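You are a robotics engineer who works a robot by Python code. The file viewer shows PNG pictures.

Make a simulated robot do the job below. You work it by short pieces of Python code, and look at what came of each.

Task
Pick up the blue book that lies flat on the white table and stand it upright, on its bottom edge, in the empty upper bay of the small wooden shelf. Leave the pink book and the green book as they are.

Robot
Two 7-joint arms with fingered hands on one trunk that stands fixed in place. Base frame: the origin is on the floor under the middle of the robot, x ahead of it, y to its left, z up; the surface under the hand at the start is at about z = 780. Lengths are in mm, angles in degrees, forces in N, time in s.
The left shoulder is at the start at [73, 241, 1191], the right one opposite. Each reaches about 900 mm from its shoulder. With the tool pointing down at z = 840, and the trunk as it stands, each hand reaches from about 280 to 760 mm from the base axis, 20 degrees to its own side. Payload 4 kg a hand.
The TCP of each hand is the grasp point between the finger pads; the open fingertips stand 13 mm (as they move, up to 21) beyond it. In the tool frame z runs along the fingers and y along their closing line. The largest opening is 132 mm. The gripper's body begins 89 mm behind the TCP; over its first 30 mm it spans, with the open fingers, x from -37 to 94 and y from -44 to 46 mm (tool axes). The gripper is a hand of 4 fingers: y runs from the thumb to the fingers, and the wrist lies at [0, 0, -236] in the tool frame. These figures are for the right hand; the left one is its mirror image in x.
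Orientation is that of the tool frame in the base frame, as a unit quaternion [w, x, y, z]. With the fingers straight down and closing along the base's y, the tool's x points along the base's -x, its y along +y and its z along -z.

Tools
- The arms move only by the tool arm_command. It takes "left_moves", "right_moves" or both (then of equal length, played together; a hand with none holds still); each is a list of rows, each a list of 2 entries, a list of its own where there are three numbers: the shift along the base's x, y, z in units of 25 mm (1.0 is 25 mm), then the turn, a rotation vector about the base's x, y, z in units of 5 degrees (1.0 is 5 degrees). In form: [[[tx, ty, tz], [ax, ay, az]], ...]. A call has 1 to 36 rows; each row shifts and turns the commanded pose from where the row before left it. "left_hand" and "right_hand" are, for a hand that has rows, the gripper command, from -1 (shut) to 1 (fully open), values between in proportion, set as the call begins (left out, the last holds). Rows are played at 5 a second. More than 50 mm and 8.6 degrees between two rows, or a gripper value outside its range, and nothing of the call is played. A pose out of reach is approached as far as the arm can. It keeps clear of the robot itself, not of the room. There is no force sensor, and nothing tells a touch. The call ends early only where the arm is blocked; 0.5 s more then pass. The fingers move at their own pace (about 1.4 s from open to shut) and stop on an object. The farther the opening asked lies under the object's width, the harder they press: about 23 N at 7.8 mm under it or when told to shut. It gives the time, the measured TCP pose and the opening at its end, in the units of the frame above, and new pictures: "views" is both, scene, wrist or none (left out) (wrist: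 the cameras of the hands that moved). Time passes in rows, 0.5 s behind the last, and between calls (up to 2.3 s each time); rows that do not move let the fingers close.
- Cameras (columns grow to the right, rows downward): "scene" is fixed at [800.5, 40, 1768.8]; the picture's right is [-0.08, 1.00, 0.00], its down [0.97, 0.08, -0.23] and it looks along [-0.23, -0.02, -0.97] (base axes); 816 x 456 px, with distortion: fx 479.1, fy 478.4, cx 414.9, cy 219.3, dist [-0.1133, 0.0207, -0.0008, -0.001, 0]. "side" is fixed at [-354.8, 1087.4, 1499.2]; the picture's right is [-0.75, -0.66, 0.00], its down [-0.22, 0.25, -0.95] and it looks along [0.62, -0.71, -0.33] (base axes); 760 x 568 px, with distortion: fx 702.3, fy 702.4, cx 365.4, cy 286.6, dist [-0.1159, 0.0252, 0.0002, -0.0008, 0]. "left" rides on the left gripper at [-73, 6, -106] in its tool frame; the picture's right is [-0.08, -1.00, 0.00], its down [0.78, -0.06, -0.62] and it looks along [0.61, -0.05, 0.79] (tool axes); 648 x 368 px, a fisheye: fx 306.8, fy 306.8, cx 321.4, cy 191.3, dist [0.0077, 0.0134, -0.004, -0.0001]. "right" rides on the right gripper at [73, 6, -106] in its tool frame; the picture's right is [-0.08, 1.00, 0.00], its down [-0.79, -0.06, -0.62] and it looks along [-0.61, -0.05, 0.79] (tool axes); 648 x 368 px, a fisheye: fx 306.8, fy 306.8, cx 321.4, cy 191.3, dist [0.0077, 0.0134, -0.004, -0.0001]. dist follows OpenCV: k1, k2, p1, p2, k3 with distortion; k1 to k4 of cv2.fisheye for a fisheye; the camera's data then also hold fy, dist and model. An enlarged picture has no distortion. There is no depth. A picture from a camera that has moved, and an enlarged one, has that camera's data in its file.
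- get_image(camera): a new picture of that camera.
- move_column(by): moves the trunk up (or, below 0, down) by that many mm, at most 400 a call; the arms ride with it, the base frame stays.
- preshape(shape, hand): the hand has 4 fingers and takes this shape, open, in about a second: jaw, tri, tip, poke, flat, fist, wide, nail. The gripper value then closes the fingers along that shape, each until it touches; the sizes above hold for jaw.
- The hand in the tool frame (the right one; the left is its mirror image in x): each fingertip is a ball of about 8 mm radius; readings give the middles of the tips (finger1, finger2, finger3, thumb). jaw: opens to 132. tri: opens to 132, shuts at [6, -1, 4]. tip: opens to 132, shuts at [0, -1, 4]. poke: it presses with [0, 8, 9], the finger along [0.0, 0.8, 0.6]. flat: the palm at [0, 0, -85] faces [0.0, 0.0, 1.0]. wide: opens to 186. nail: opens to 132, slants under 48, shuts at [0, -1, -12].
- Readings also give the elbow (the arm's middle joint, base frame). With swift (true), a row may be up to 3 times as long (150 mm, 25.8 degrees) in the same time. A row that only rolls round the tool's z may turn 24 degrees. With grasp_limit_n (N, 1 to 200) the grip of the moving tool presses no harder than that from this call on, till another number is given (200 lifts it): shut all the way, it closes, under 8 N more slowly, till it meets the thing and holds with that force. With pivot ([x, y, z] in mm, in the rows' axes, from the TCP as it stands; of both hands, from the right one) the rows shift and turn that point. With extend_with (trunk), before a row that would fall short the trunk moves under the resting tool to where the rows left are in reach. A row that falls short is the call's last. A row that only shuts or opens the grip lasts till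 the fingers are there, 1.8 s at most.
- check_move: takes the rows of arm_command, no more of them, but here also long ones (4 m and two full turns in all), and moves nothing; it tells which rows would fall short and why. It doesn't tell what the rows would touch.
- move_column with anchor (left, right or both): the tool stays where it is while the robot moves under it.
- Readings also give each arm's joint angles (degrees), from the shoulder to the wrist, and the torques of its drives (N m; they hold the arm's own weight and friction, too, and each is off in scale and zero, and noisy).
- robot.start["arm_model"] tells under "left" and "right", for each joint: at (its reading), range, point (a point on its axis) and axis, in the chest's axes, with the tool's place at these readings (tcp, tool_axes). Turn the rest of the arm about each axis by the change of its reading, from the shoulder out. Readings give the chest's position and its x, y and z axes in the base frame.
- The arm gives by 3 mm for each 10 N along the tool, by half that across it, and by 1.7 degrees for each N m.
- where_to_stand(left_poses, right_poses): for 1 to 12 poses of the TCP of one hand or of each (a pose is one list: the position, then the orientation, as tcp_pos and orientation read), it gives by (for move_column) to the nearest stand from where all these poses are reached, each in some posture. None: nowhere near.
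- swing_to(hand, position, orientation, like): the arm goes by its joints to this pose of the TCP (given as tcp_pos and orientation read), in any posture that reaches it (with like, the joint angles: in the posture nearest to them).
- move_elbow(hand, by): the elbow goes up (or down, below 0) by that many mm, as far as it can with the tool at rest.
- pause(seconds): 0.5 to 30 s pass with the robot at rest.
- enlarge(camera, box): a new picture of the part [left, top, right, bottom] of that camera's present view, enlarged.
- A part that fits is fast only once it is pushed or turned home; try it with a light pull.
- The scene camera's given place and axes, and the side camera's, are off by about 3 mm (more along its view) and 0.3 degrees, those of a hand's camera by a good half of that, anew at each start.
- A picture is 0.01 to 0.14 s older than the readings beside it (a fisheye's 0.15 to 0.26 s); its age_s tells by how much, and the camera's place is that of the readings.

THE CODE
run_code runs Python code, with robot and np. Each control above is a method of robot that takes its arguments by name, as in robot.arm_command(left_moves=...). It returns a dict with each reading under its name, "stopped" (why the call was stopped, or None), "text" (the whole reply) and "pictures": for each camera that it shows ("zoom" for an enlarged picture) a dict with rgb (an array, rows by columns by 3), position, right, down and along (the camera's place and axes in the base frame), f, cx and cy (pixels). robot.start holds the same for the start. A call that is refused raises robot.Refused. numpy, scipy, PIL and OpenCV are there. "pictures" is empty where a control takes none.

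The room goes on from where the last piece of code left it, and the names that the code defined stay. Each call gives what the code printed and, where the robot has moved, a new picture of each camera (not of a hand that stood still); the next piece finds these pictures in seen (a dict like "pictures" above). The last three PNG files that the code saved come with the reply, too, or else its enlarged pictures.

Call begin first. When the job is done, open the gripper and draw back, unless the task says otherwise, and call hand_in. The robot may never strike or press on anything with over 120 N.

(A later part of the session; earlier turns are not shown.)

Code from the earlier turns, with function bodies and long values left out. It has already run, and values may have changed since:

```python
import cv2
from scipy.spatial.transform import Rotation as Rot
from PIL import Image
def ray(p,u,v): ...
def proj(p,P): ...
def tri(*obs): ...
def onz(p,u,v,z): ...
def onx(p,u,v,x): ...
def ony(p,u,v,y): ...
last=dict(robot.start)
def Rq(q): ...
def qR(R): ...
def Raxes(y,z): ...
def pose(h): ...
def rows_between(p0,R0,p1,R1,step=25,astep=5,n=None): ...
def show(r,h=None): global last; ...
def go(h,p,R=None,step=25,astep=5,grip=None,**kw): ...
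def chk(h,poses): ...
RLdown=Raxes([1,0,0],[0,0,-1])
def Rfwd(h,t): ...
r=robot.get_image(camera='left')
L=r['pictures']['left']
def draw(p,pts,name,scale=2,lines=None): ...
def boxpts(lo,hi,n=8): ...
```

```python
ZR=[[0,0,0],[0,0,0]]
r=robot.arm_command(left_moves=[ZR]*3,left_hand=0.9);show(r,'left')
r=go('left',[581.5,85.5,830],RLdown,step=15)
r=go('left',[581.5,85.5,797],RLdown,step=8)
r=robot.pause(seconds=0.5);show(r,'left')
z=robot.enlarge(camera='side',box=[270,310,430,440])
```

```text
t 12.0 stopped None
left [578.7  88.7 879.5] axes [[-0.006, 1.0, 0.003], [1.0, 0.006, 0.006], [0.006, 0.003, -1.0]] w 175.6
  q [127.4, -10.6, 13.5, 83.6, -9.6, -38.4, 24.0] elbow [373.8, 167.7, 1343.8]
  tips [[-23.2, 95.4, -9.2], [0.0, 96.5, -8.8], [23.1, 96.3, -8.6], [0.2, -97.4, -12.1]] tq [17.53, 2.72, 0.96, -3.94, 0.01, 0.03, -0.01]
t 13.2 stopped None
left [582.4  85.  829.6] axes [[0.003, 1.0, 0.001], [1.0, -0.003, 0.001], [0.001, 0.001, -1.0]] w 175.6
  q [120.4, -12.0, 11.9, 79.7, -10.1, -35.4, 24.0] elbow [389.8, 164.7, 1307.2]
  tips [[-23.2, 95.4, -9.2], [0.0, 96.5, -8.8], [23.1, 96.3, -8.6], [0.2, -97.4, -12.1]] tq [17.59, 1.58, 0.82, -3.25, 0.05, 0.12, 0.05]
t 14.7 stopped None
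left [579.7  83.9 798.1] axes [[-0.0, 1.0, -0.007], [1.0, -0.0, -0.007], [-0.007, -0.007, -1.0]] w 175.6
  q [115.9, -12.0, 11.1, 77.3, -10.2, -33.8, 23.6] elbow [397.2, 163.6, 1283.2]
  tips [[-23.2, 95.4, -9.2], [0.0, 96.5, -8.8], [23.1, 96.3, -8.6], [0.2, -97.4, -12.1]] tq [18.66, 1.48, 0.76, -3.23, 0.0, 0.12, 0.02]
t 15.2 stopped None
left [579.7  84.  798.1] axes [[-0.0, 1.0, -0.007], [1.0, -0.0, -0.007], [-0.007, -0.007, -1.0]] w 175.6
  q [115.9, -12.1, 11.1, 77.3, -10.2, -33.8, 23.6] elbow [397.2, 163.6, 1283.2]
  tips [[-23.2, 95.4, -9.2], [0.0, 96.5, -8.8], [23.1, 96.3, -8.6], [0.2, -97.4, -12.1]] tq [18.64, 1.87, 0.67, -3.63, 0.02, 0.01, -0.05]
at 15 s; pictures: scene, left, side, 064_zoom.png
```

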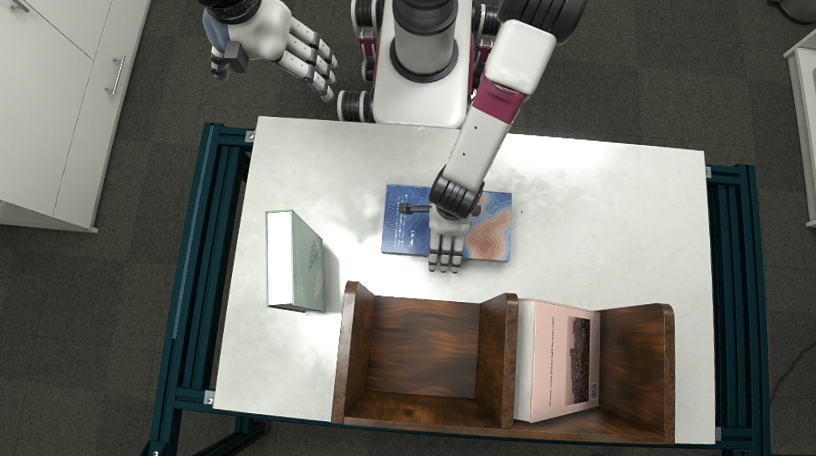

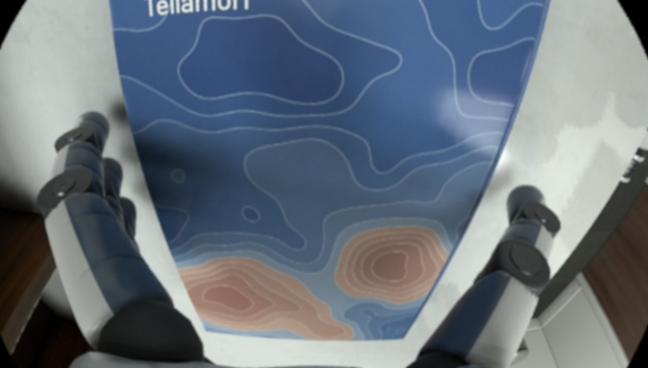

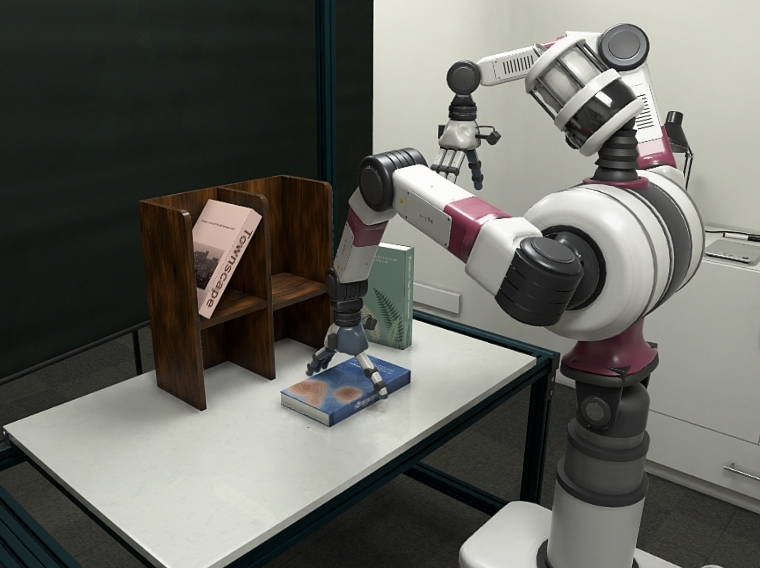

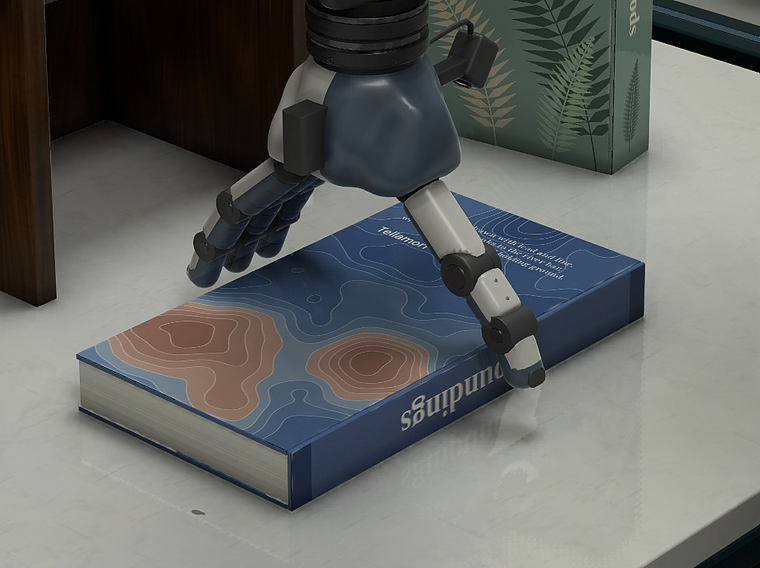

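```python
r=robot.arm_command(left_moves=[[[1.2/25,0.5/25,-0.5/25],[0,0,0]]],left_hand=0.72);show(r,'left')
r=robot.arm_command(left_moves=[ZR]*6,left_hand=-1);show(r,'left')
z=robot.enlarge(camera='side',box=[270,310,430,440])
```

```text
t 15.8 stopped None
left [581.8  85.  797.1] axes [[-0.0, 1.0, -0.007], [1.0, -0.0, -0.007], [-0.007, -0.007, -1.0]] w 165.3
  q [115.6, -11.9, 11.0, 76.8, -10.3, -33.9, 23.4] elbow [394.5, 165.9, 1279.8]
  tips [[-23.0, 91.7, -6.5], [0.3, 91.3, -5.6], [22.6, 91.1, -6.2], [-0.3, -91.2, -7.1]] tq [18.29, 2.34, 1.0, -3.52, 0.0, 0.13, -0.06]
t 17.9 stopped None
left [580.3  84.2 797.2] axes [[-0.0, 1.0, -0.007], [1.0, -0.0, -0.007], [-0.007, -0.007, -1.0]] w 147.4
  q [115.7, -11.9, 11.1, 77.0, -10.3, -33.9, 23.5] elbow [395.6, 163.3, 1280.2]
  tips [[-22.2, 78.8, 2.1], [0.0, 79.1, 2.1], [22.8, 79.1, 1.9], [-0.1, -81.9, -1.1]] tq [17.03, 1.77, 0.84, -3.32, 0.01, 0.17, -0.03]
at 18 s; pictures: scene, left, side, 068_zoom.png
```

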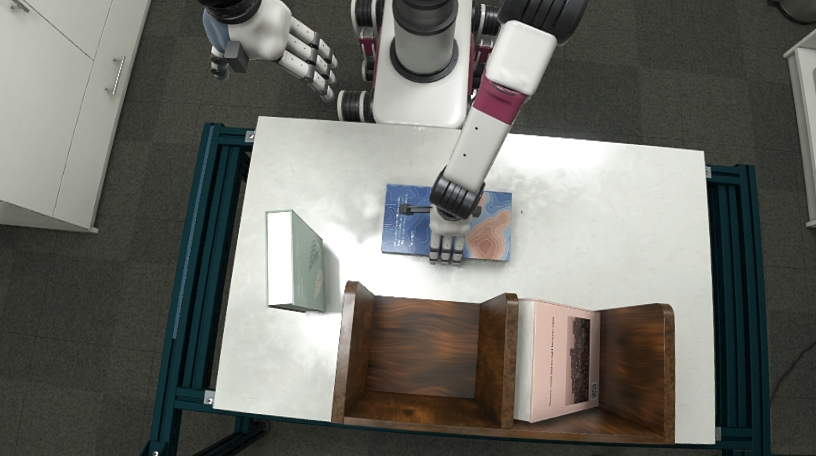

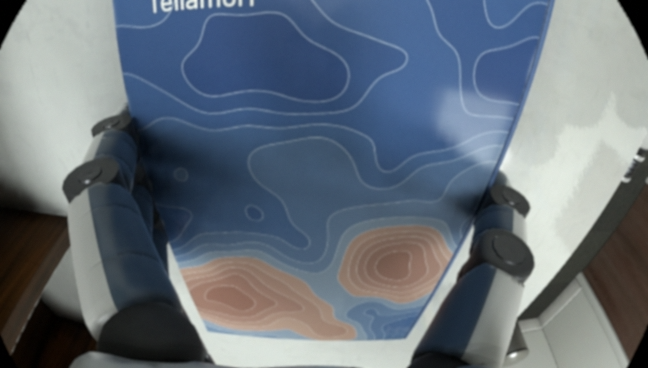

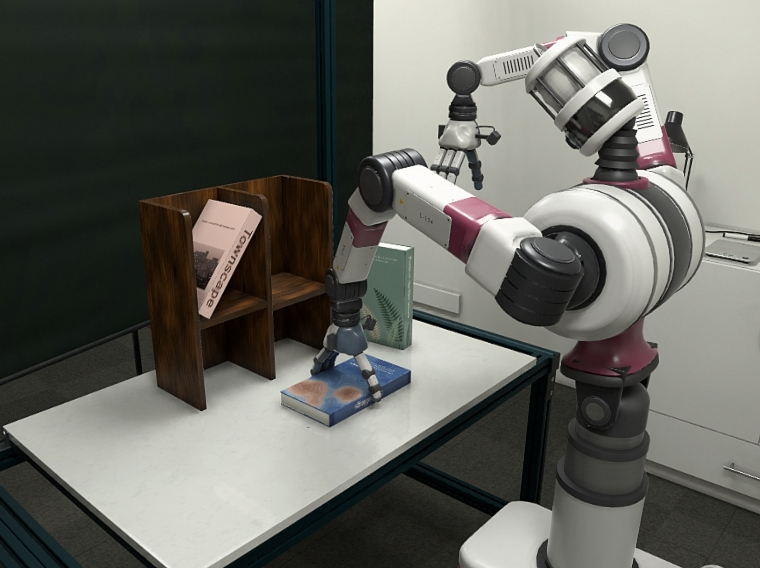

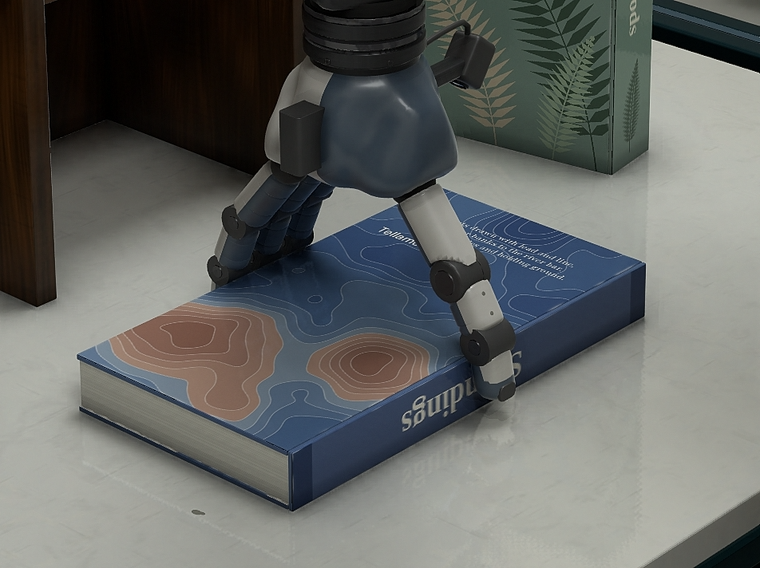

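```python
Lg=seen['left']
r=robot.arm_command(left_moves=[[[0,0,4/25],[0,0,0]]]*6+[ZR]*4);show(r,'left')
z=robot.enlarge(camera='side',box=[270,310,430,440])
```

```text
t 20.0 stopped None
left [582.   84.7 821. ] axes [[-0.0, 1.0, -0.007], [1.0, -0.0, -0.007], [-0.007, -0.007, -1.0]] w 146.8
  q [119.0, -11.5, 11.8, 78.8, -9.9, -35.3, 23.2] elbow [393.7, 166.4, 1300.9]
  tips [[-22.2, 78.8, 2.1], [0.0, 79.1, 2.1], [22.8, 79.1, 1.9], [-0.1, -81.9, -1.1]] tq [18.64, 2.29, 0.94, -4.1, 0.05, 0.04, -0.04]
at 20 s; pictures: scene, left, side, 071_zoom.png
```

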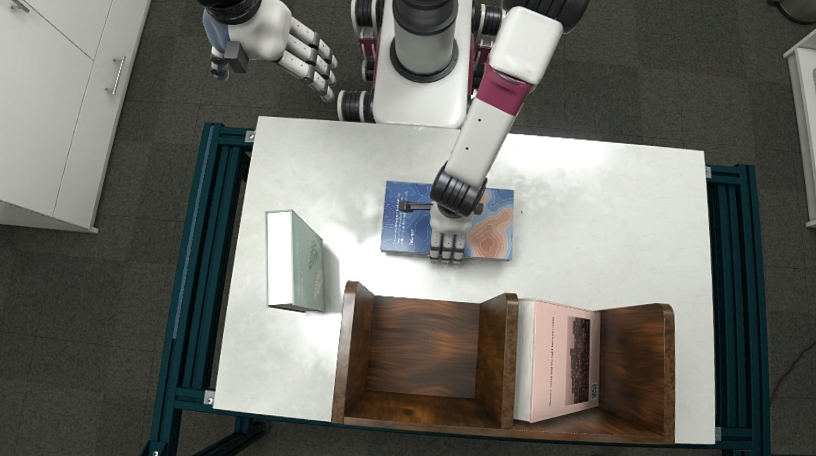

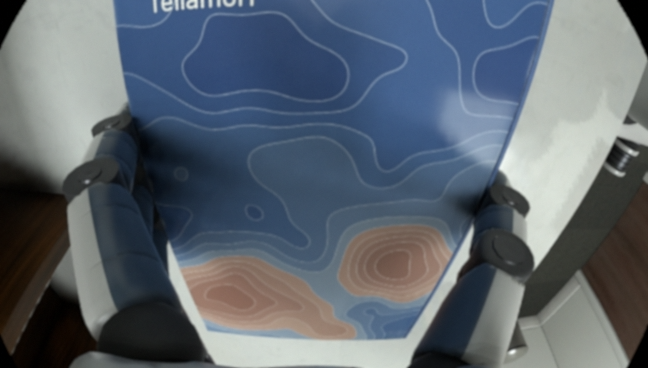

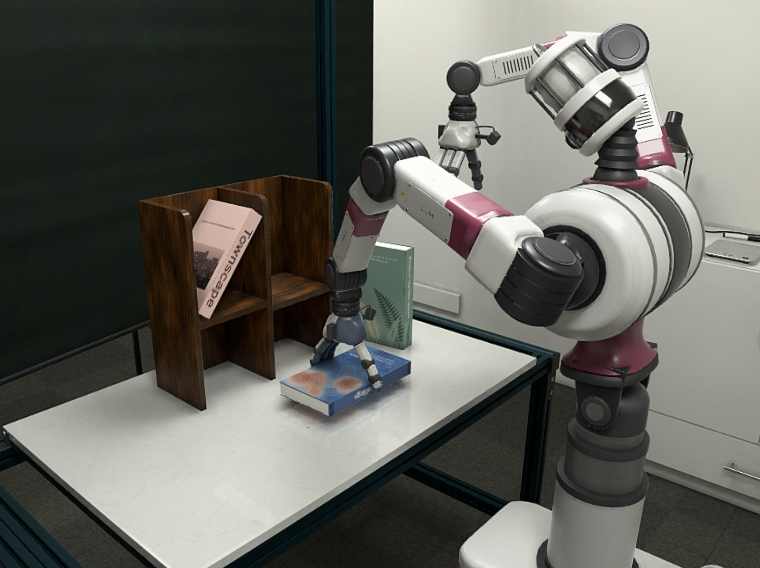

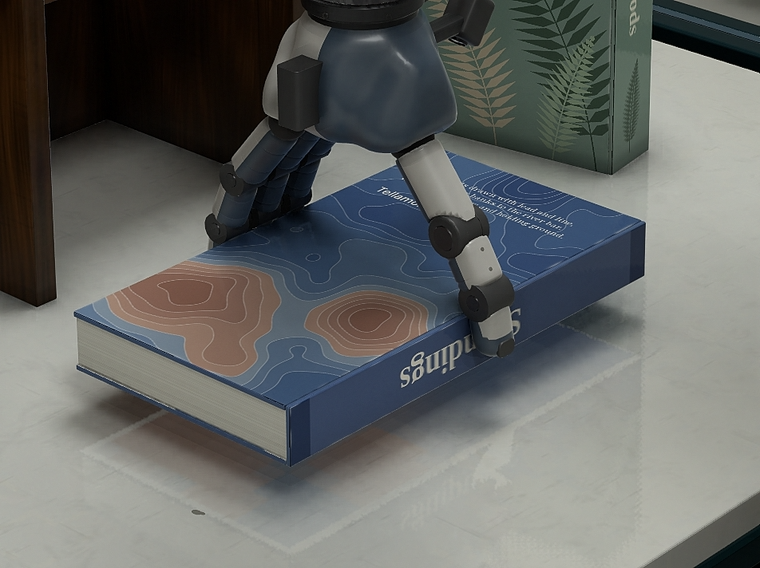

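```python
def path_rows(h,poses):
    p0,R0=pose(h);rows=[]
    for p,R in poses:
        rows+=rows_between(p0,R0,p,R,n=1);p0,R0=np.array(p,float),R
    return rows
p0,R0=pose('left')
def turnpose(th):
    s=th/90;t=np.radians(th)
    return np.array([582+18*s,84.7-24.7*s,804+130.5*np.sin(t)+17*np.cos(t)]),Rot.from_rotvec([-t,0,0])*R0
rows=path_rows('left',[turnpose(th) for th in np.linspace(0,90,37)[1:]])
print(robot.check_move(left_moves=rows)['text'])
r=robot.arm_command(left_moves=rows[:18]);show(r,'left')
```

```text
every row is in reach
left fingertips at the last pose, as now bent (base frame): [[679.0, 58.0, 958.0], [679.0, 58.0, 935.0], [679.0, 58.0, 912.0], [518.0, 61.0, 935.0]]
t 24.1 stopped None
left [590.8  73.6 907.9] axes [[0.002, 0.704, -0.71], [1.0, -0.006, -0.004], [-0.007, -0.71, -0.704]] w 146.9
  q [111.9, 28.7, 40.6, 84.1, -3.8, -37.4, -6.5] elbow [377.6, 390.1, 1259.2]
  tips [[-23.2, 78.0, 1.7], [0.0, 77.6, 2.0], [22.9, 78.2, 1.9], [-0.3, -82.3, -0.8]] tq [18.67, -1.19, 6.94, -2.47, 0.68, -0.15, -0.1]
at 24 s; pictures: scene, left, side
```

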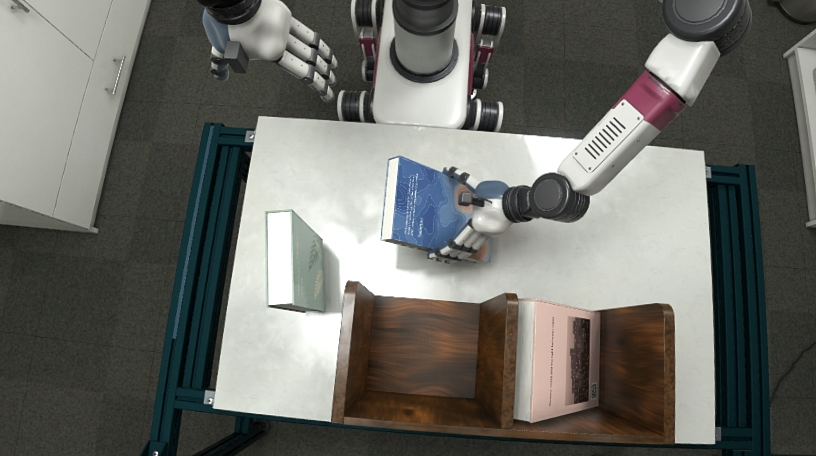

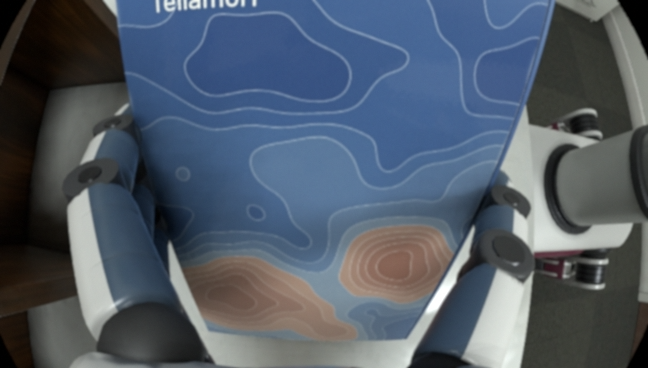

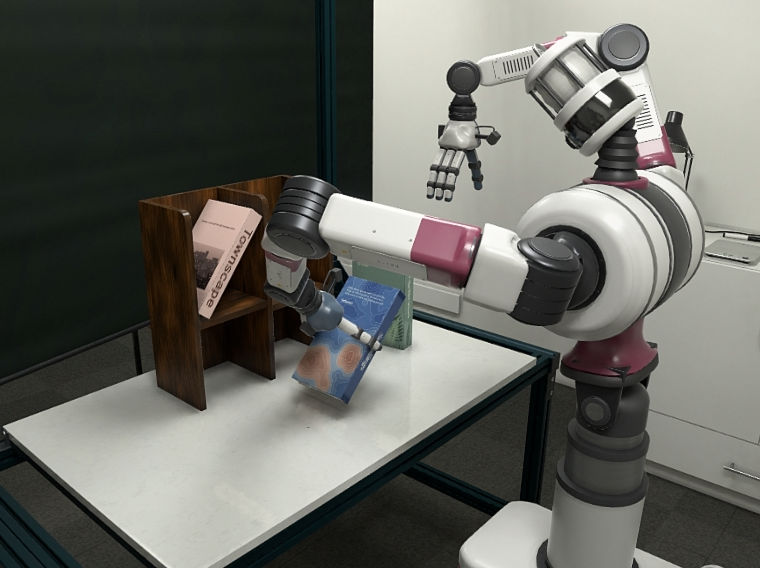

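```python
r=robot.arm_command(left_moves=rows[18:]+[ZR]*2);show(r,'left')
zs=robot.enlarge(camera='side',box=[260,240,460,420]);ZS=zs['pictures']['zoom']
zt=robot.enlarge(camera='scene',box=[360,170,520,290]);ZT=zt['pictures']['zoom']
```

```text
t 28.1 stopped None
left [600.2  60.7 934.3] axes [[-0.002, -0.006, -1.0], [1.0, -0.004, -0.002], [-0.004, -1.0, 0.006]] w 146.1
  q [79.3, 35.2, 70.1, 65.2, 18.4, -63.1, -36.1] elbow [355.1, 416.3, 1099.4]
  tips [[-22.8, 78.2, 1.5], [0.0, 77.6, 2.0], [23.2, 79.4, 2.0], [-0.3, -82.3, -0.8]] tq [18.62, 1.72, 7.24, 0.85, 1.12, -0.85, 0.0]
at 28 s; pictures: scene, left, side, 077_zoom.png, 078_zoom.png
```

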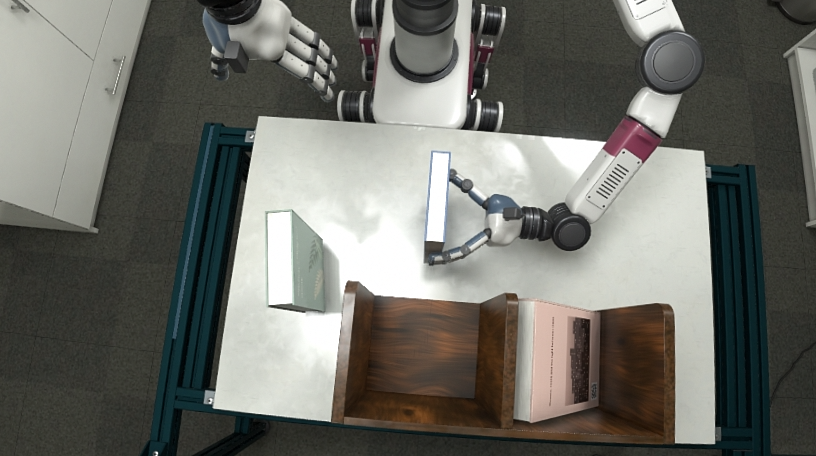

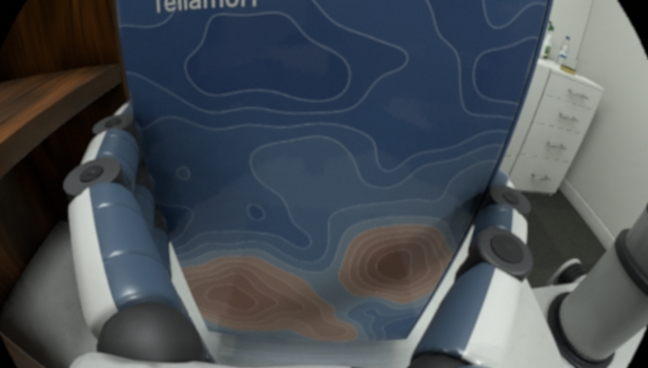

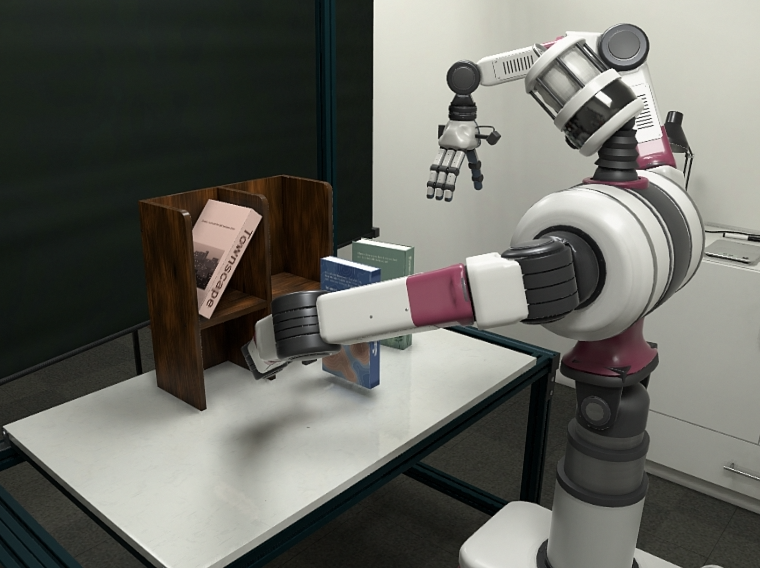

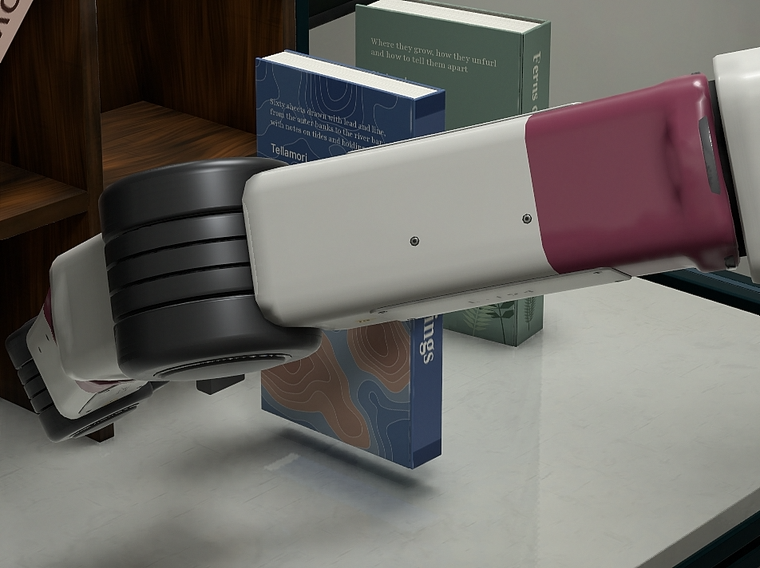

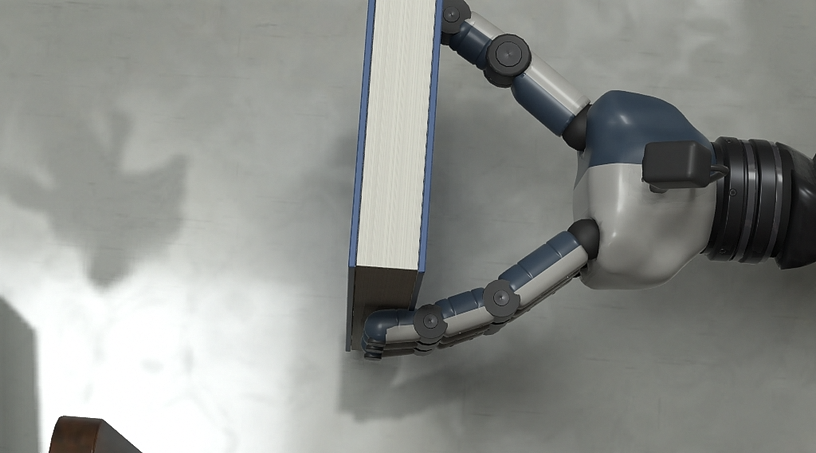

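```python
zu=robot.enlarge(camera='scene',box=[380,140,510,280]);ZU=zu['pictures']['zoom']
print('top fore +y',tri((ZT,425,271),(ZS,256,57)))
print('top fore -y',tri((ZT,349,265),(ZS,291,51)))
print('bottom fore +y, by y=75',ony(ZS,261,408,75))
for uv in [(412,469),(412,99)]: print('spine +y',ony(ZS,*uv,75))
for uv in [(442,455),(444,90)]: print('spine -y',ony(ZS,*uv,44))
```

```text
top fore +y (array([ 668.3,   73.2, 1066.8]), [1.6, 1.6])
top fore -y (array([ 666.9,   42. , 1064.1]), [2.7, 2.7])
bottom fore +y, by y=75 [666.9  75.  804.8]
spine +y [523.3  75.  805.2]
spine +y [ 524.1   75.  1068.1]
spine -y [522.9  44.  804. ]
spine -y [ 523.6   44.  1066.9]
at 28 s; pictures: 080_zoom.png
```

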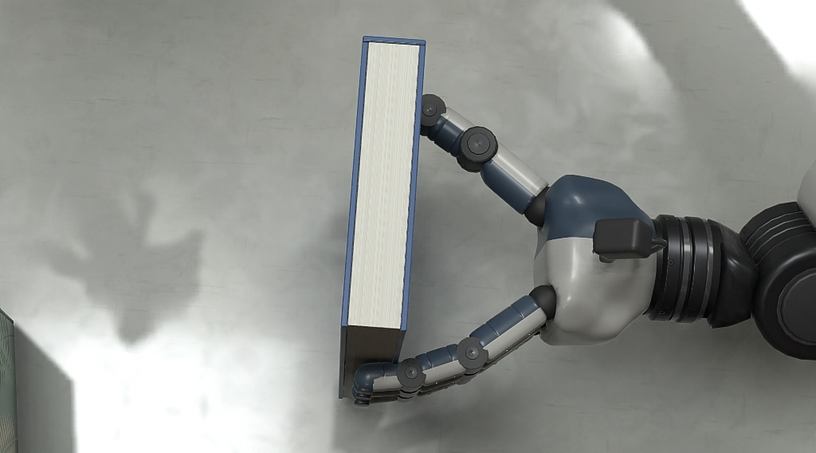

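```python
print(onz(ZU,340,398,804.5),onz(ZU,342,326,1065.5),onz(ZU,407,331,1065.5),onz(ZU,364,37,1065.5),onz(ZU,426,41,1065.5))
r=robot.arm_command(left_moves=[[[0,0,-4/25],[0,0,0]]]*4+[[[0,0,-2/25],[0,0,0]]]*4+[ZR]*2);show(r,'left')
zs=robot.enlarge(camera='side',box=[300,340,420,430]);ZS=zs['pictures']['zoom']
pr,Rr=pose('right')
for sgn in (1,-1):
    print('sgn',sgn)
    Ra=Rot.from_rotvec([0,0,sgn*np.pi/2])*Rr
    chk('right',[([490,-120,1190],Ra),([520,0,1160],Rfwd('right',60)),([540,58,1110],Rfwd('right',30)),([578,58,991],Rfwd('right',30)),([578,58,1200],Rfwd('right',30)),([805,58,1200],Rfwd('right',30)),([805,58,1171],Rfwd('right',30))])
```

```text
[667.5  48.1 804.5] [ 669.9   44.3 1065.5] [ 669.8   74.6 1065.5] [ 526.5   44.1 1065.5] [ 526.2   74.3 1065.5]
t 30.2 stopped None
left [598.5  60.6 911.8] axes [[0.0, -0.006, -1.0], [1.0, 0.002, -0.0], [0.002, -1.0, 0.006]] w 146.7
  q [76.7, 33.2, 70.1, 61.2, 18.5, -65.0, -37.8] elbow [357.3, 407.3, 1084.4]
  tips [[-22.8, 78.2, 1.5], [0.0, 77.6, 2.0], [23.2, 79.4, 2.0], [-0.3, -82.3, -0.8]] tq [17.45, 2.1, 5.7, 0.43, 0.69, -0.29, 0.01]
sgn 1
right hand would fall short: row 2, 3, 6, 7 (row 2: joint 7 at its end (1 is at the shoulder); short by 15.0 mm and 12.0 degrees; the last pose is in reach with the trunk moved by -100.0 mm; with extend_with the robot looks for a place from which the rows are in reach)
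right fingertips at the last pose, as now bent (base frame): [[821.0, -16.0, 1188.0], [810.0, -16.0, 1168.0], [798.0, -16.0, 1148.0], [809.0, 133.0, 1169.0]]
sgn -1
right hand would fall short: row 3, 4, 5, 6, 7 (row 3: joint 1, 7 at its end (1 is at the shoulder); short by 58.0 mm and 22.0 degrees; the last pose is in reach with the trunk moved by -100.0 mm; with extend_with the robot looks for a place from which the rows are in reach)
right fingertips at the last pose, as now bent (base frame): [[821.0, -16.0, 1188.0], [810.0, -16.0, 1168.0], [798.0, -16.0, 1148.0], [809.0, 133.0, 1169.0]]
at 30 s; pictures: scene, left, side, 082_zoom.png
```

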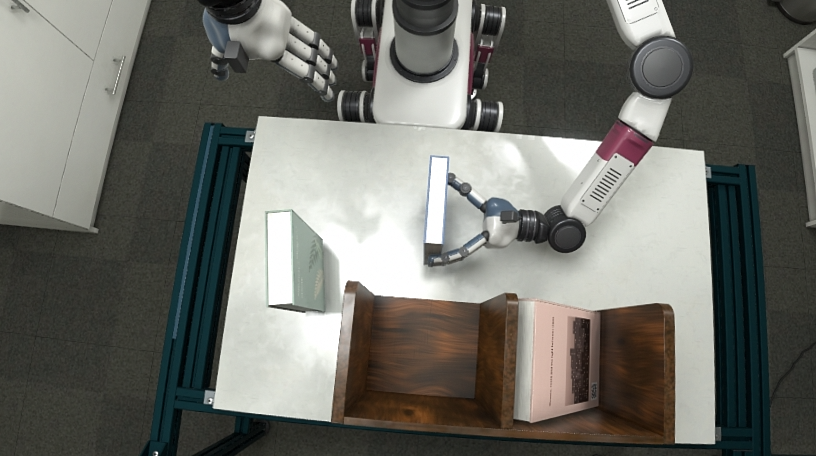

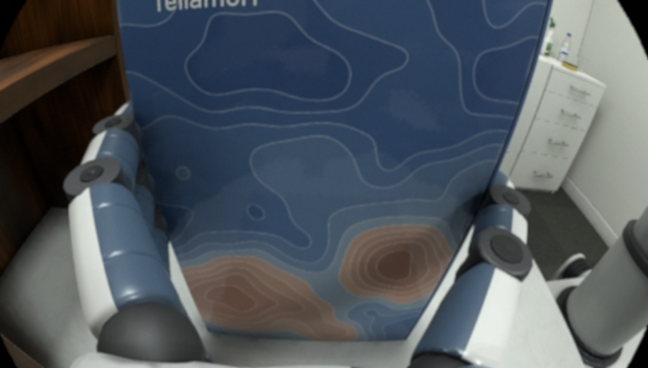

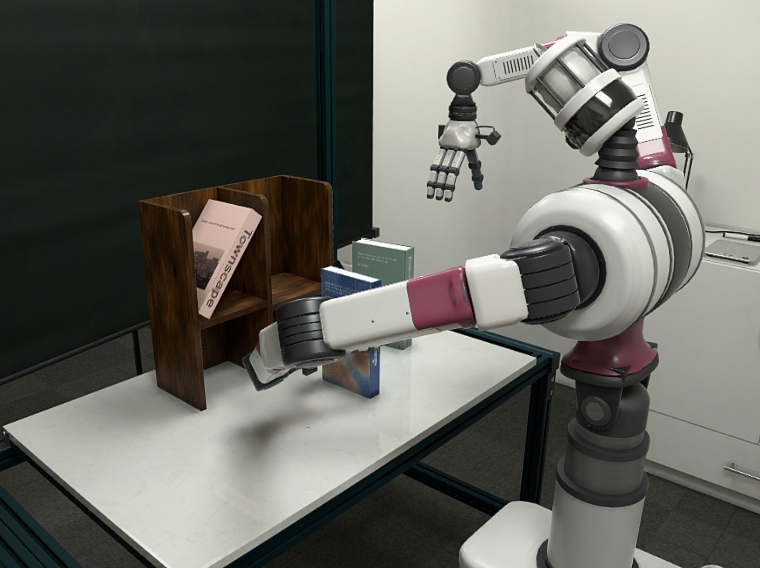

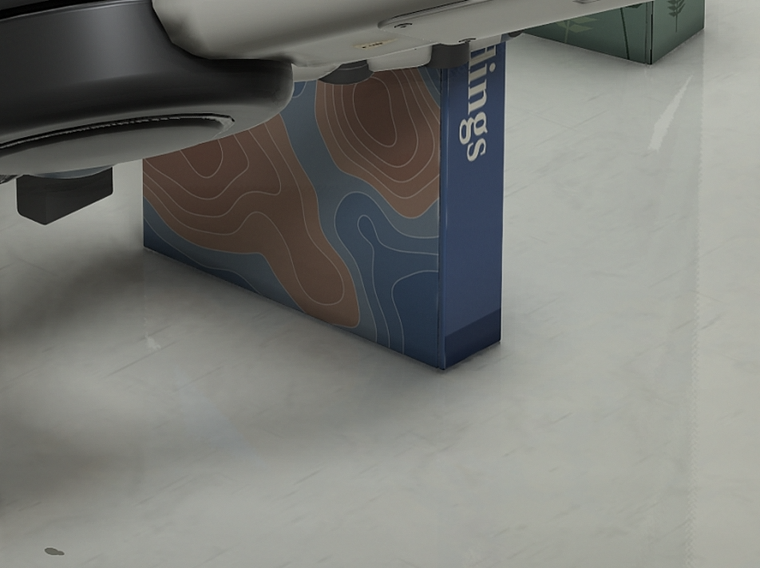

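```python
from scipy.optimize import least_squares
AM=robot.start['arm_model']
print(last['chest position'],last['chest axes'])
def fk(h,q,full=False):
    m=AM[h];R=np.eye(3);t=np.zeros(3);pts=[]
    for i in range(7):
        a=np.array(m['axis'][i]);p=np.array(m['point'][i])
        pts.append(R@p+t)
        Ri=Rot.from_rotvec(a/np.linalg.norm(a)*np.radians(q[i]-m['at'][i])).as_matrix()
        t=t+R@(p-Ri@p);R=R@Ri
    P=R@np.array(m['tcp'])+t;T=R@np.array(m['tool_axes']).T
    C=np.array(last['chest axes']).T;c=np.array(last['chest position'])
    if full:return C@P+c,C@T,[C@p+c for p in pts]
    return C@P+c,C@T
for h in ('left','right'):
    P,T,pts=fk(h,last[h+'_joint angles'],True);print(h,P,last[h+'_tcp_pos'],np.round(T.T,2).tolist(),pts[3],last[h+'_elbow'])
def ik(h,p,R,q0,w=0.02,elbow=None):
    rg=np.array(AM[h]['range'])
    def f(q):
        P,T,pts=fk(h,q,True)
        e=[P-p,np.degrees((Rot.from_matrix(T)*R.inv()).as_rotvec())*4,w*(q-q0)]
        if elbow is not None:e.append([0.1*(pts[3][2]-elbow)])
        return np.concatenate(e)
    s=least_squares(f,np.clip(q0,rg[:,0]+.1,rg[:,1]-.1),bounds=(rg[:,0],rg[:,1]))
    return s.x,np.linalg.norm(s.fun[:6])
rng=np.random.default_rng(0)
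for p in ([560,58,1110],[578,58,991],[805,58,1185]):
    print(p)
    for ez in (1000,1100,1200,1300,1400):
        for q0 in ([100,10,60,80,0,-60,0],[100,10,-60,80,0,60,0],[100,10,60,80,-90,-60,90]):
            q,e=ik('right',np.array(p),Rfwd('right',30),np.array(q0,float),w=0.001,elbow=ez)
            if e<3: print('  ',ez,q,round(e,1),fk('right',q,True)[2][3])
```

```text
[52.4, -0.3, 1193.1] [[0.9959, 0.0, -0.0899], [0.0, 1.0, 0.0], [0.0899, 0.0, 0.9959]]
left [598.4  59.8 911.3] [598.5, 60.6, 911.8] [[0.0, -0.0, -1.0], [1.0, -0.0, 0.0], [-0.0, -1.0, 0.0]] [ 356.3  404.9 1085.6] [357.3, 407.3, 1084.4]
right [ 488.1 -176.2 1204.6] [488.3, -176.1, 1204.6] [[-1.0, 0.0, -0.0], [0.0, 1.0, 0.0], [0.0, 0.0, -1.0]] [ 213.1 -328.9 1493.4] [215.0, -329.1, 1495.6]
[560, 58, 1110]
   1000 [ 56.8  -9.4 127.9 113.4 -13.7 115.  -44.2] 0.1 [ 346.3 -161.8  998.2]
   1000 [ 56.8  -9.4 127.9 113.4 -13.7 115.  -44.2] 0.1 [ 346.3 -161.8  998.2]
   1000 [  79.1    3.2  110.1  113.5 -164.  -114.5  166.1] 1.3 [ 406.1 -232.3 1106.3]
   1100 [ 78.    2.7 110.9 113.4  14.3 114.9 -15.3] 0.0 [ 404.3 -229.2 1100. ]
   1100 [ 78.    2.7 110.9 113.4  14.3 114.9 -15.3] 0.0 [ 404.3 -229.2 1100. ]
   1100 [  79.4    3.2  109.7  113.4 -164.  -114.4  166.4] 0.1 [ 406.5 -232.2 1107.9]
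   1200 [ 96.1   7.   95.5 113.4  33.  106.8   4.2] 0.0 [ 416.6 -253.  1200. ]
   1200 [ 96.1   7.   95.5 113.4  33.  106.8   4.2] 0.0 [ 416.6 -253.  1200. ]
   1200 [  84.5    4.8  105.5  113.3 -158.3 -112.6  172. ] 1.1 [ 412.4 -240.9 1135.8]
   1300 [114.4   6.2  79.9 113.4  47.4  94.1  19.3] 0.0 [ 399.2 -248.9 1300. ]
   1300 [114.4   6.2  79.9 113.4  47.4  94.1  19.3] 0.0 [ 399.2 -248.9 1300. ]
   1300 [  85.     4.8  105.4  113.2 -157.7 -112.5  172. ] 2.7 [ 412.8 -241.2 1138.4]
   1400 [135.   -0.8  62.7 113.4  59.8  75.3  33.1] 0.0 [ 344.6 -209.7 1400. ]
   1400 [135.   -0.8  62.7 113.4  59.8  75.3  33.1] 0.0 [ 344.6 -209.7 1400. ]
[578, 58, 991]
   1000 [ 59.8   4.7 108.4 109.2  -3.7 103.1 -19.2] 0.0 [ 358.9 -240.6 1000. ]
   1000 [ 59.8   4.7 108.4 109.2  -3.7 103.1 -19.2] 0.0 [ 358.9 -240.6 1000. ]
   1100 [ 79.8   7.9  90.1 109.2  14.9 100.9   2.7] 0.0 [ 404.1 -258.6 1100. ]
   1100 [ 79.8   7.9  90.1 109.2  14.9 100.9   2.7] 0.0 [ 404.1 -258.6 1100. ]
   1200 [ 98.1   5.3  73.4 109.2  29.9  93.4  21.1] 0.0 [ 416.7 -243.9 1200. ]
   1200 [ 98.1   5.3  73.4 109.2  29.9  93.4  21.1] 0.0 [ 416.7 -243.9 1200. ]
   1300 [116.5  -3.4  56.8 109.2  43.1  80.2  38.7] 0.0 [ 396.  -195.7 1300. ]
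   1300 [116.5  -3.4  56.8 109.2  43.1  80.2  38.7] 0.0 [ 396.  -195.7 1300. ]
   1400 [138.3 -23.   38.5 109.2  55.2  56.4  60.3] 0.2 [ 313.7  -89.9 1384.9]
   1400 [138.3 -23.   38.5 109.2  55.2  56.4  60.3] 0.2 [ 313.7  -89.9 1384.9]
[805, 58, 1185]
   1000 [ 81.8 -16.5 147.   54.8  -4.3  77.2 -52.8] 2.7 [ 393.9 -128.4 1141.1]
   1000 [ 81.8 -16.5 147.   54.8  -4.3  77.2 -52.8] 2.7 [ 393.9 -128.4 1141.1]
   1000 [  90.    -8.3  125.6   54.4 -164.   -75.9  139.4] 2.2 [ 408.6 -167.6 1178.7]
   1100 [ 82.4 -16.7 147.   53.8  -4.   77.2 -52.8] 0.9 [ 394.  -127.2 1144.6]
   1100 [ 82.4 -16.7 147.   53.8  -4.   77.2 -52.8] 0.9 [ 394.  -127.2 1144.6]
   1100 [  90.3   -8.6  125.5   53.8 -164.   -75.9  139.4] 1.0 [ 408.3 -165.9 1180.2]
   1200 [ 94.3  -6.5 116.7  53.3  24.   74.2 -35.9] 0.0 [ 410.4 -175.6 1200. ]
   1200 [ 94.3  -6.5 116.7  53.3  24.   74.2 -35.9] 0.0 [ 410.4 -175.6 1200. ]
   1200 [  94.3   -6.5  116.7   53.3 -156.   -74.2  144.1] 0.0 [ 410.4 -175.5 1200. ]
   1300 [115.3  -4.7  73.3  53.3  61.3  58.7 -17.8] 0.0 [ 394.3 -184.6 1300. ]
   1300 [115.3  -4.7  73.3  53.3  61.3  58.7 -17.8] 0.0 [ 394.3 -184.5 1300. ]
   1300 [ 115.3   -4.7   73.3   53.3 -118.7  -58.8  162.2] 0.0 [ 394.3 -184.5 1300. ]
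   1400 [135.  -23.   19.4  53.6 119.   30.1 -17.7] 0.4 [ 330.2  -98.  1369.1]
   1400 [135.  -23.   19.4  53.6 119.   30.1 -17.7] 0.4 [ 330.2  -98.  1369.1]
   1400 [135.  -23.   19.5  53.6 -61.  -30.1 162.3] 0.4 [ 330.3  -98.  1369. ]
at 30 s; pictures: none, as the robot has not moved
```

```python
qa=np.array(last['right_joint angles'])
Rg=Rfwd('right',30)
qb,e=ik('right',np.array([560,20,1200]),Rg,np.array([130,0,65,110,55,80,30.]),w=0.001,elbow=1400);print(qb,e)
for s in np.linspace(0,1,11):
    P,T,pts=fk('right',qa+(qb-qa)*s,True);print(round(s,1),P,np.round(T[:,2],2).tolist(),'elbow',pts[3],'wrist',pts[5])
pl=[]
for s in np.linspace(0,1,31)[1:]:
    P,T=fk('right',qa+(qb-qa)*s);pl.append((P,Rot.from_matrix(T)))
rows=path_rows('right',pl)
print(max(np.linalg.norm(r[0])*25 for r in rows),max(np.linalg.norm(r[1])*5 for r in rows))
print(robot.check_move(right_moves=rows)['text'])
```

```text
[134.1  12.6  76.2 115.2  63.3  83.   16.8] 8.806886655638775e-06
0.0 [ 488.1 -176.2 1204.6] [0.0, 0.0, -1.0] elbow [ 213.1 -328.9 1493.4] wrist [ 487.5 -176.4 1441. ]
0.1 [ 505.8  -82.1 1194.5] [0.09, 0.28, -0.96] elbow [ 228.4 -324.2 1487.1] wrist [ 484.7 -147.6 1420.7]
0.2 [ 517.6    2.4 1203.4] [0.17, 0.52, -0.84] elbow [ 243.2 -319.6 1480.1] wrist [ 478.6 -120.4 1401.6]
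0.3 [ 528.8   69.7 1224.9] [0.25, 0.7, -0.67] elbow [ 257.5 -315.1 1472.4] wrist [ 469.6  -94.9 1383.9]
0.4 [ 542.8  115.3 1250.3] [0.36, 0.79, -0.5] elbow [ 271.4 -310.7 1463.9] wrist [ 458.   -71.3 1368.1]
0.5 [ 560.2  138.4 1270.9] [0.49, 0.8, -0.35] elbow [ 284.7 -306.4 1454.7] wrist [ 444.1  -50.  1354.2]
0.6 [ 578.2  140.9 1279.8] [0.63, 0.73, -0.27] elbow [ 297.4 -302.2 1444.9] wrist [ 428.4  -30.9 1342.5]
0.7 [ 591.7  126.4 1273.8] [0.76, 0.6, -0.25] elbow [ 309.6 -298.3 1434.5] wrist [ 411.2  -14.3 1333. ]
0.8 [ 595.4   99.  1254.5] [0.86, 0.42, -0.3] elbow [ 321.2 -294.4 1423.6] wrist [ 393.1   -0.2 1325.8]
0.9 [ 585.2   62.5 1227.3] [0.89, 0.22, -0.4] elbow [ 332.2 -290.8 1412. ] wrist [ 374.3   11.2 1320.9]
1.0 [ 560.   20. 1200.] [0.87, 0.0, -0.5] elbow [ 342.6 -287.3 1400. ] wrist [ 355.3   20.  1318.2]
32.900837972691136 6.865117202481347
every row is in reach
right fingertips at the last pose, as now bent (base frame): [[577.0, -53.0, 1217.0], [565.0, -53.0, 1197.0], [554.0, -53.0, 1177.0], [564.0, 96.0, 1198.0]]
at 30 s; pictures: scene, side
```

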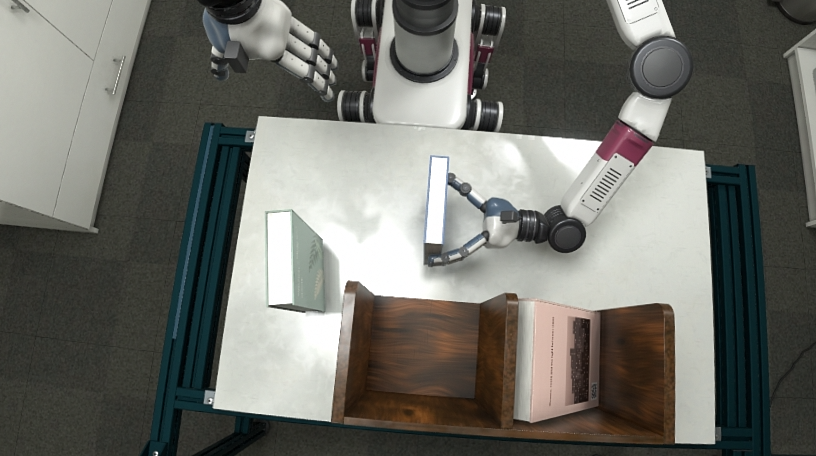

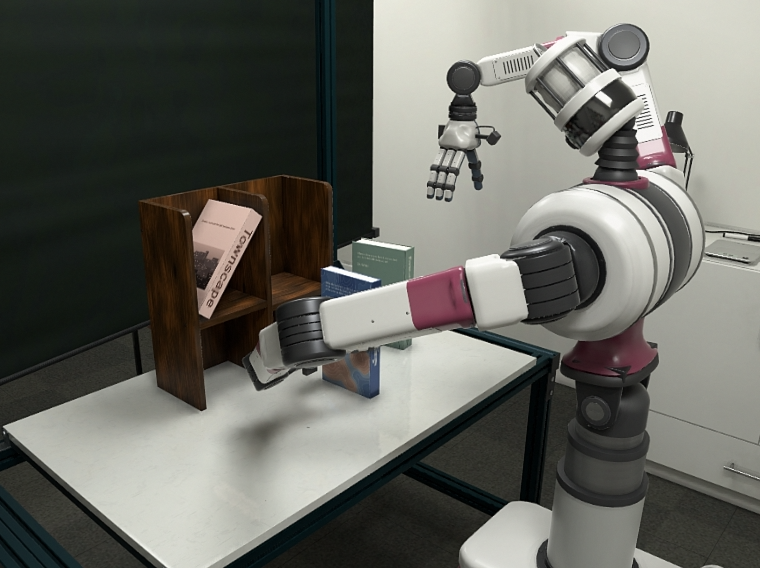

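```python
r=robot.arm_command(right_moves=rows+[ZR],right_hand=0.3);show(r)
print(last['chest position'])
chk('right',[([560,58,1110],Rg),([578,58,991],Rg),([578,58,1200],Rg),([805,58,1200],Rg),([805,58,1171],Rg),([690,58,1230],Rg)])
```

```text
t 36.7 stopped None
left [598.6  60.6 911.6] axes [[0.002, -0.004, -1.0], [1.0, -0.002, 0.002], [-0.002, -1.0, 0.004]] w 146.7
  q [76.8, 33.2, 70.1, 61.3, 18.5, -65.0, -37.8] elbow [358.0, 407.0, 1084.8]
  tips [[-22.8, 78.2, 1.5], [0.0, 77.6, 2.0], [23.2, 79.4, 2.0], [-0.3, -82.3, -0.8]] tq [17.2, 1.43, 5.83, 0.4, 0.73, -0.57, 0.06]
right [ 560.5   21.  1199. ] axes [[0.498, -0.0, 0.867], [0.004, -1.0, -0.002], [0.867, 0.004, -0.498]] w 84.8
  q [150.2, 6.5, 61.3, 115.6, 71.4, 66.1, 24.4] elbow [281.3, -253.1, 1465.6]
  tips [[22.7, 51.5, 5.7], [-0.1, 51.0, 4.6], [-23.2, 51.0, 4.6], [-0.3, -51.4, 3.4]] tq [11.55, 4.39, 3.81, -5.31, -0.69, 0.49, -0.05]
[52.5, -0.2, 1192.9]
every row is in reach
right fingertips at the last pose, as now bent (base frame): [[706.0, 7.0, 1248.0], [694.0, 7.0, 1228.0], [683.0, 7.0, 1208.0], [694.0, 110.0, 1229.0]]
at 37 s; pictures: scene, right, left, side
```

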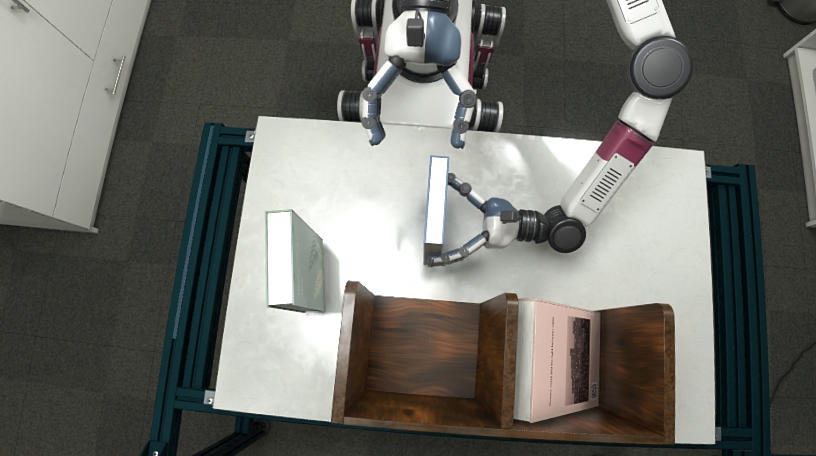

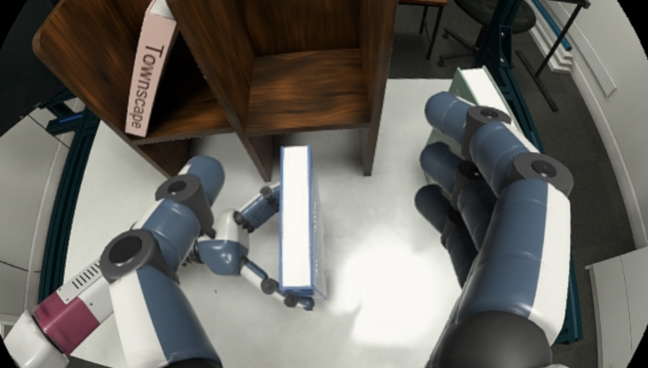

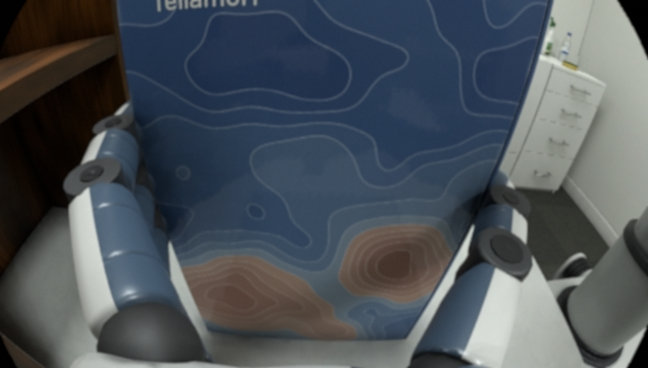

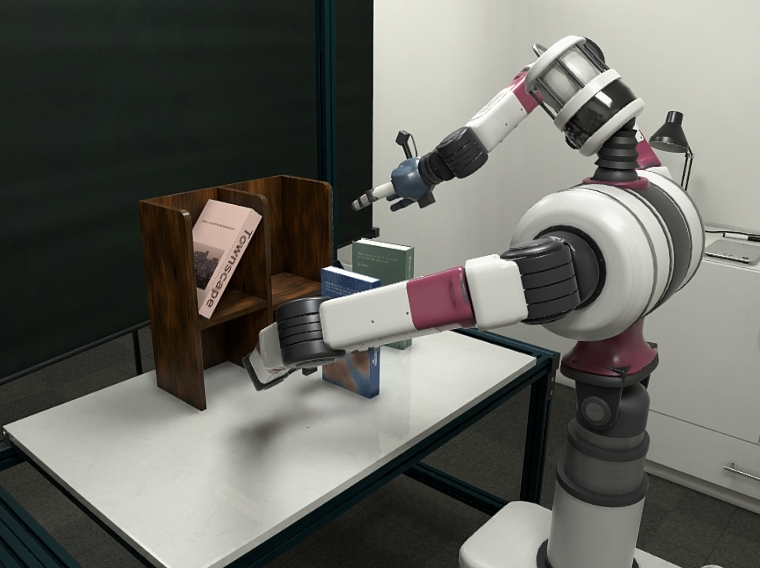

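```python
r=robot.pause(seconds=0.5);show(r,'right')
Rc=robot.get_image(camera='right')['pictures']['right']
P=np.vstack([boxpts([526,44.5,1042],[669.5,75,1042],10),boxpts([749,-32,960],[904,145,960],10)])
draw(Rc,P,'a.png',scale=2)
zr=robot.enlarge(camera='right',box=[215,30,405,320]);ZRr=zr['pictures']['zoom']
Image.fromarray(ZRr['rgb']).save('b.png');print(ZRr['rgb'].shape)
```

```text
t 37.2 stopped None
right [ 560.8   21.1 1199.3] axes [[0.5, -0.0, 0.866], [0.004, -1.0, -0.002], [0.866, 0.004, -0.5]] w 84.8
  q [150.2, 6.4, 61.3, 115.5, 71.4, 66.1, 24.3] elbow [281.3, -253.1, 1465.6]
  tips [[22.7, 51.5, 5.7], [-0.1, 51.0, 4.6], [-23.2, 51.0, 4.6], [-0.3, -51.4, 3.4]] tq [11.2, 4.02, 3.65, -5.23, -0.77, 0.39, -0.04]
(648, 648, 3)
at 37 s; pictures: scene, side, a.png, b.png
```

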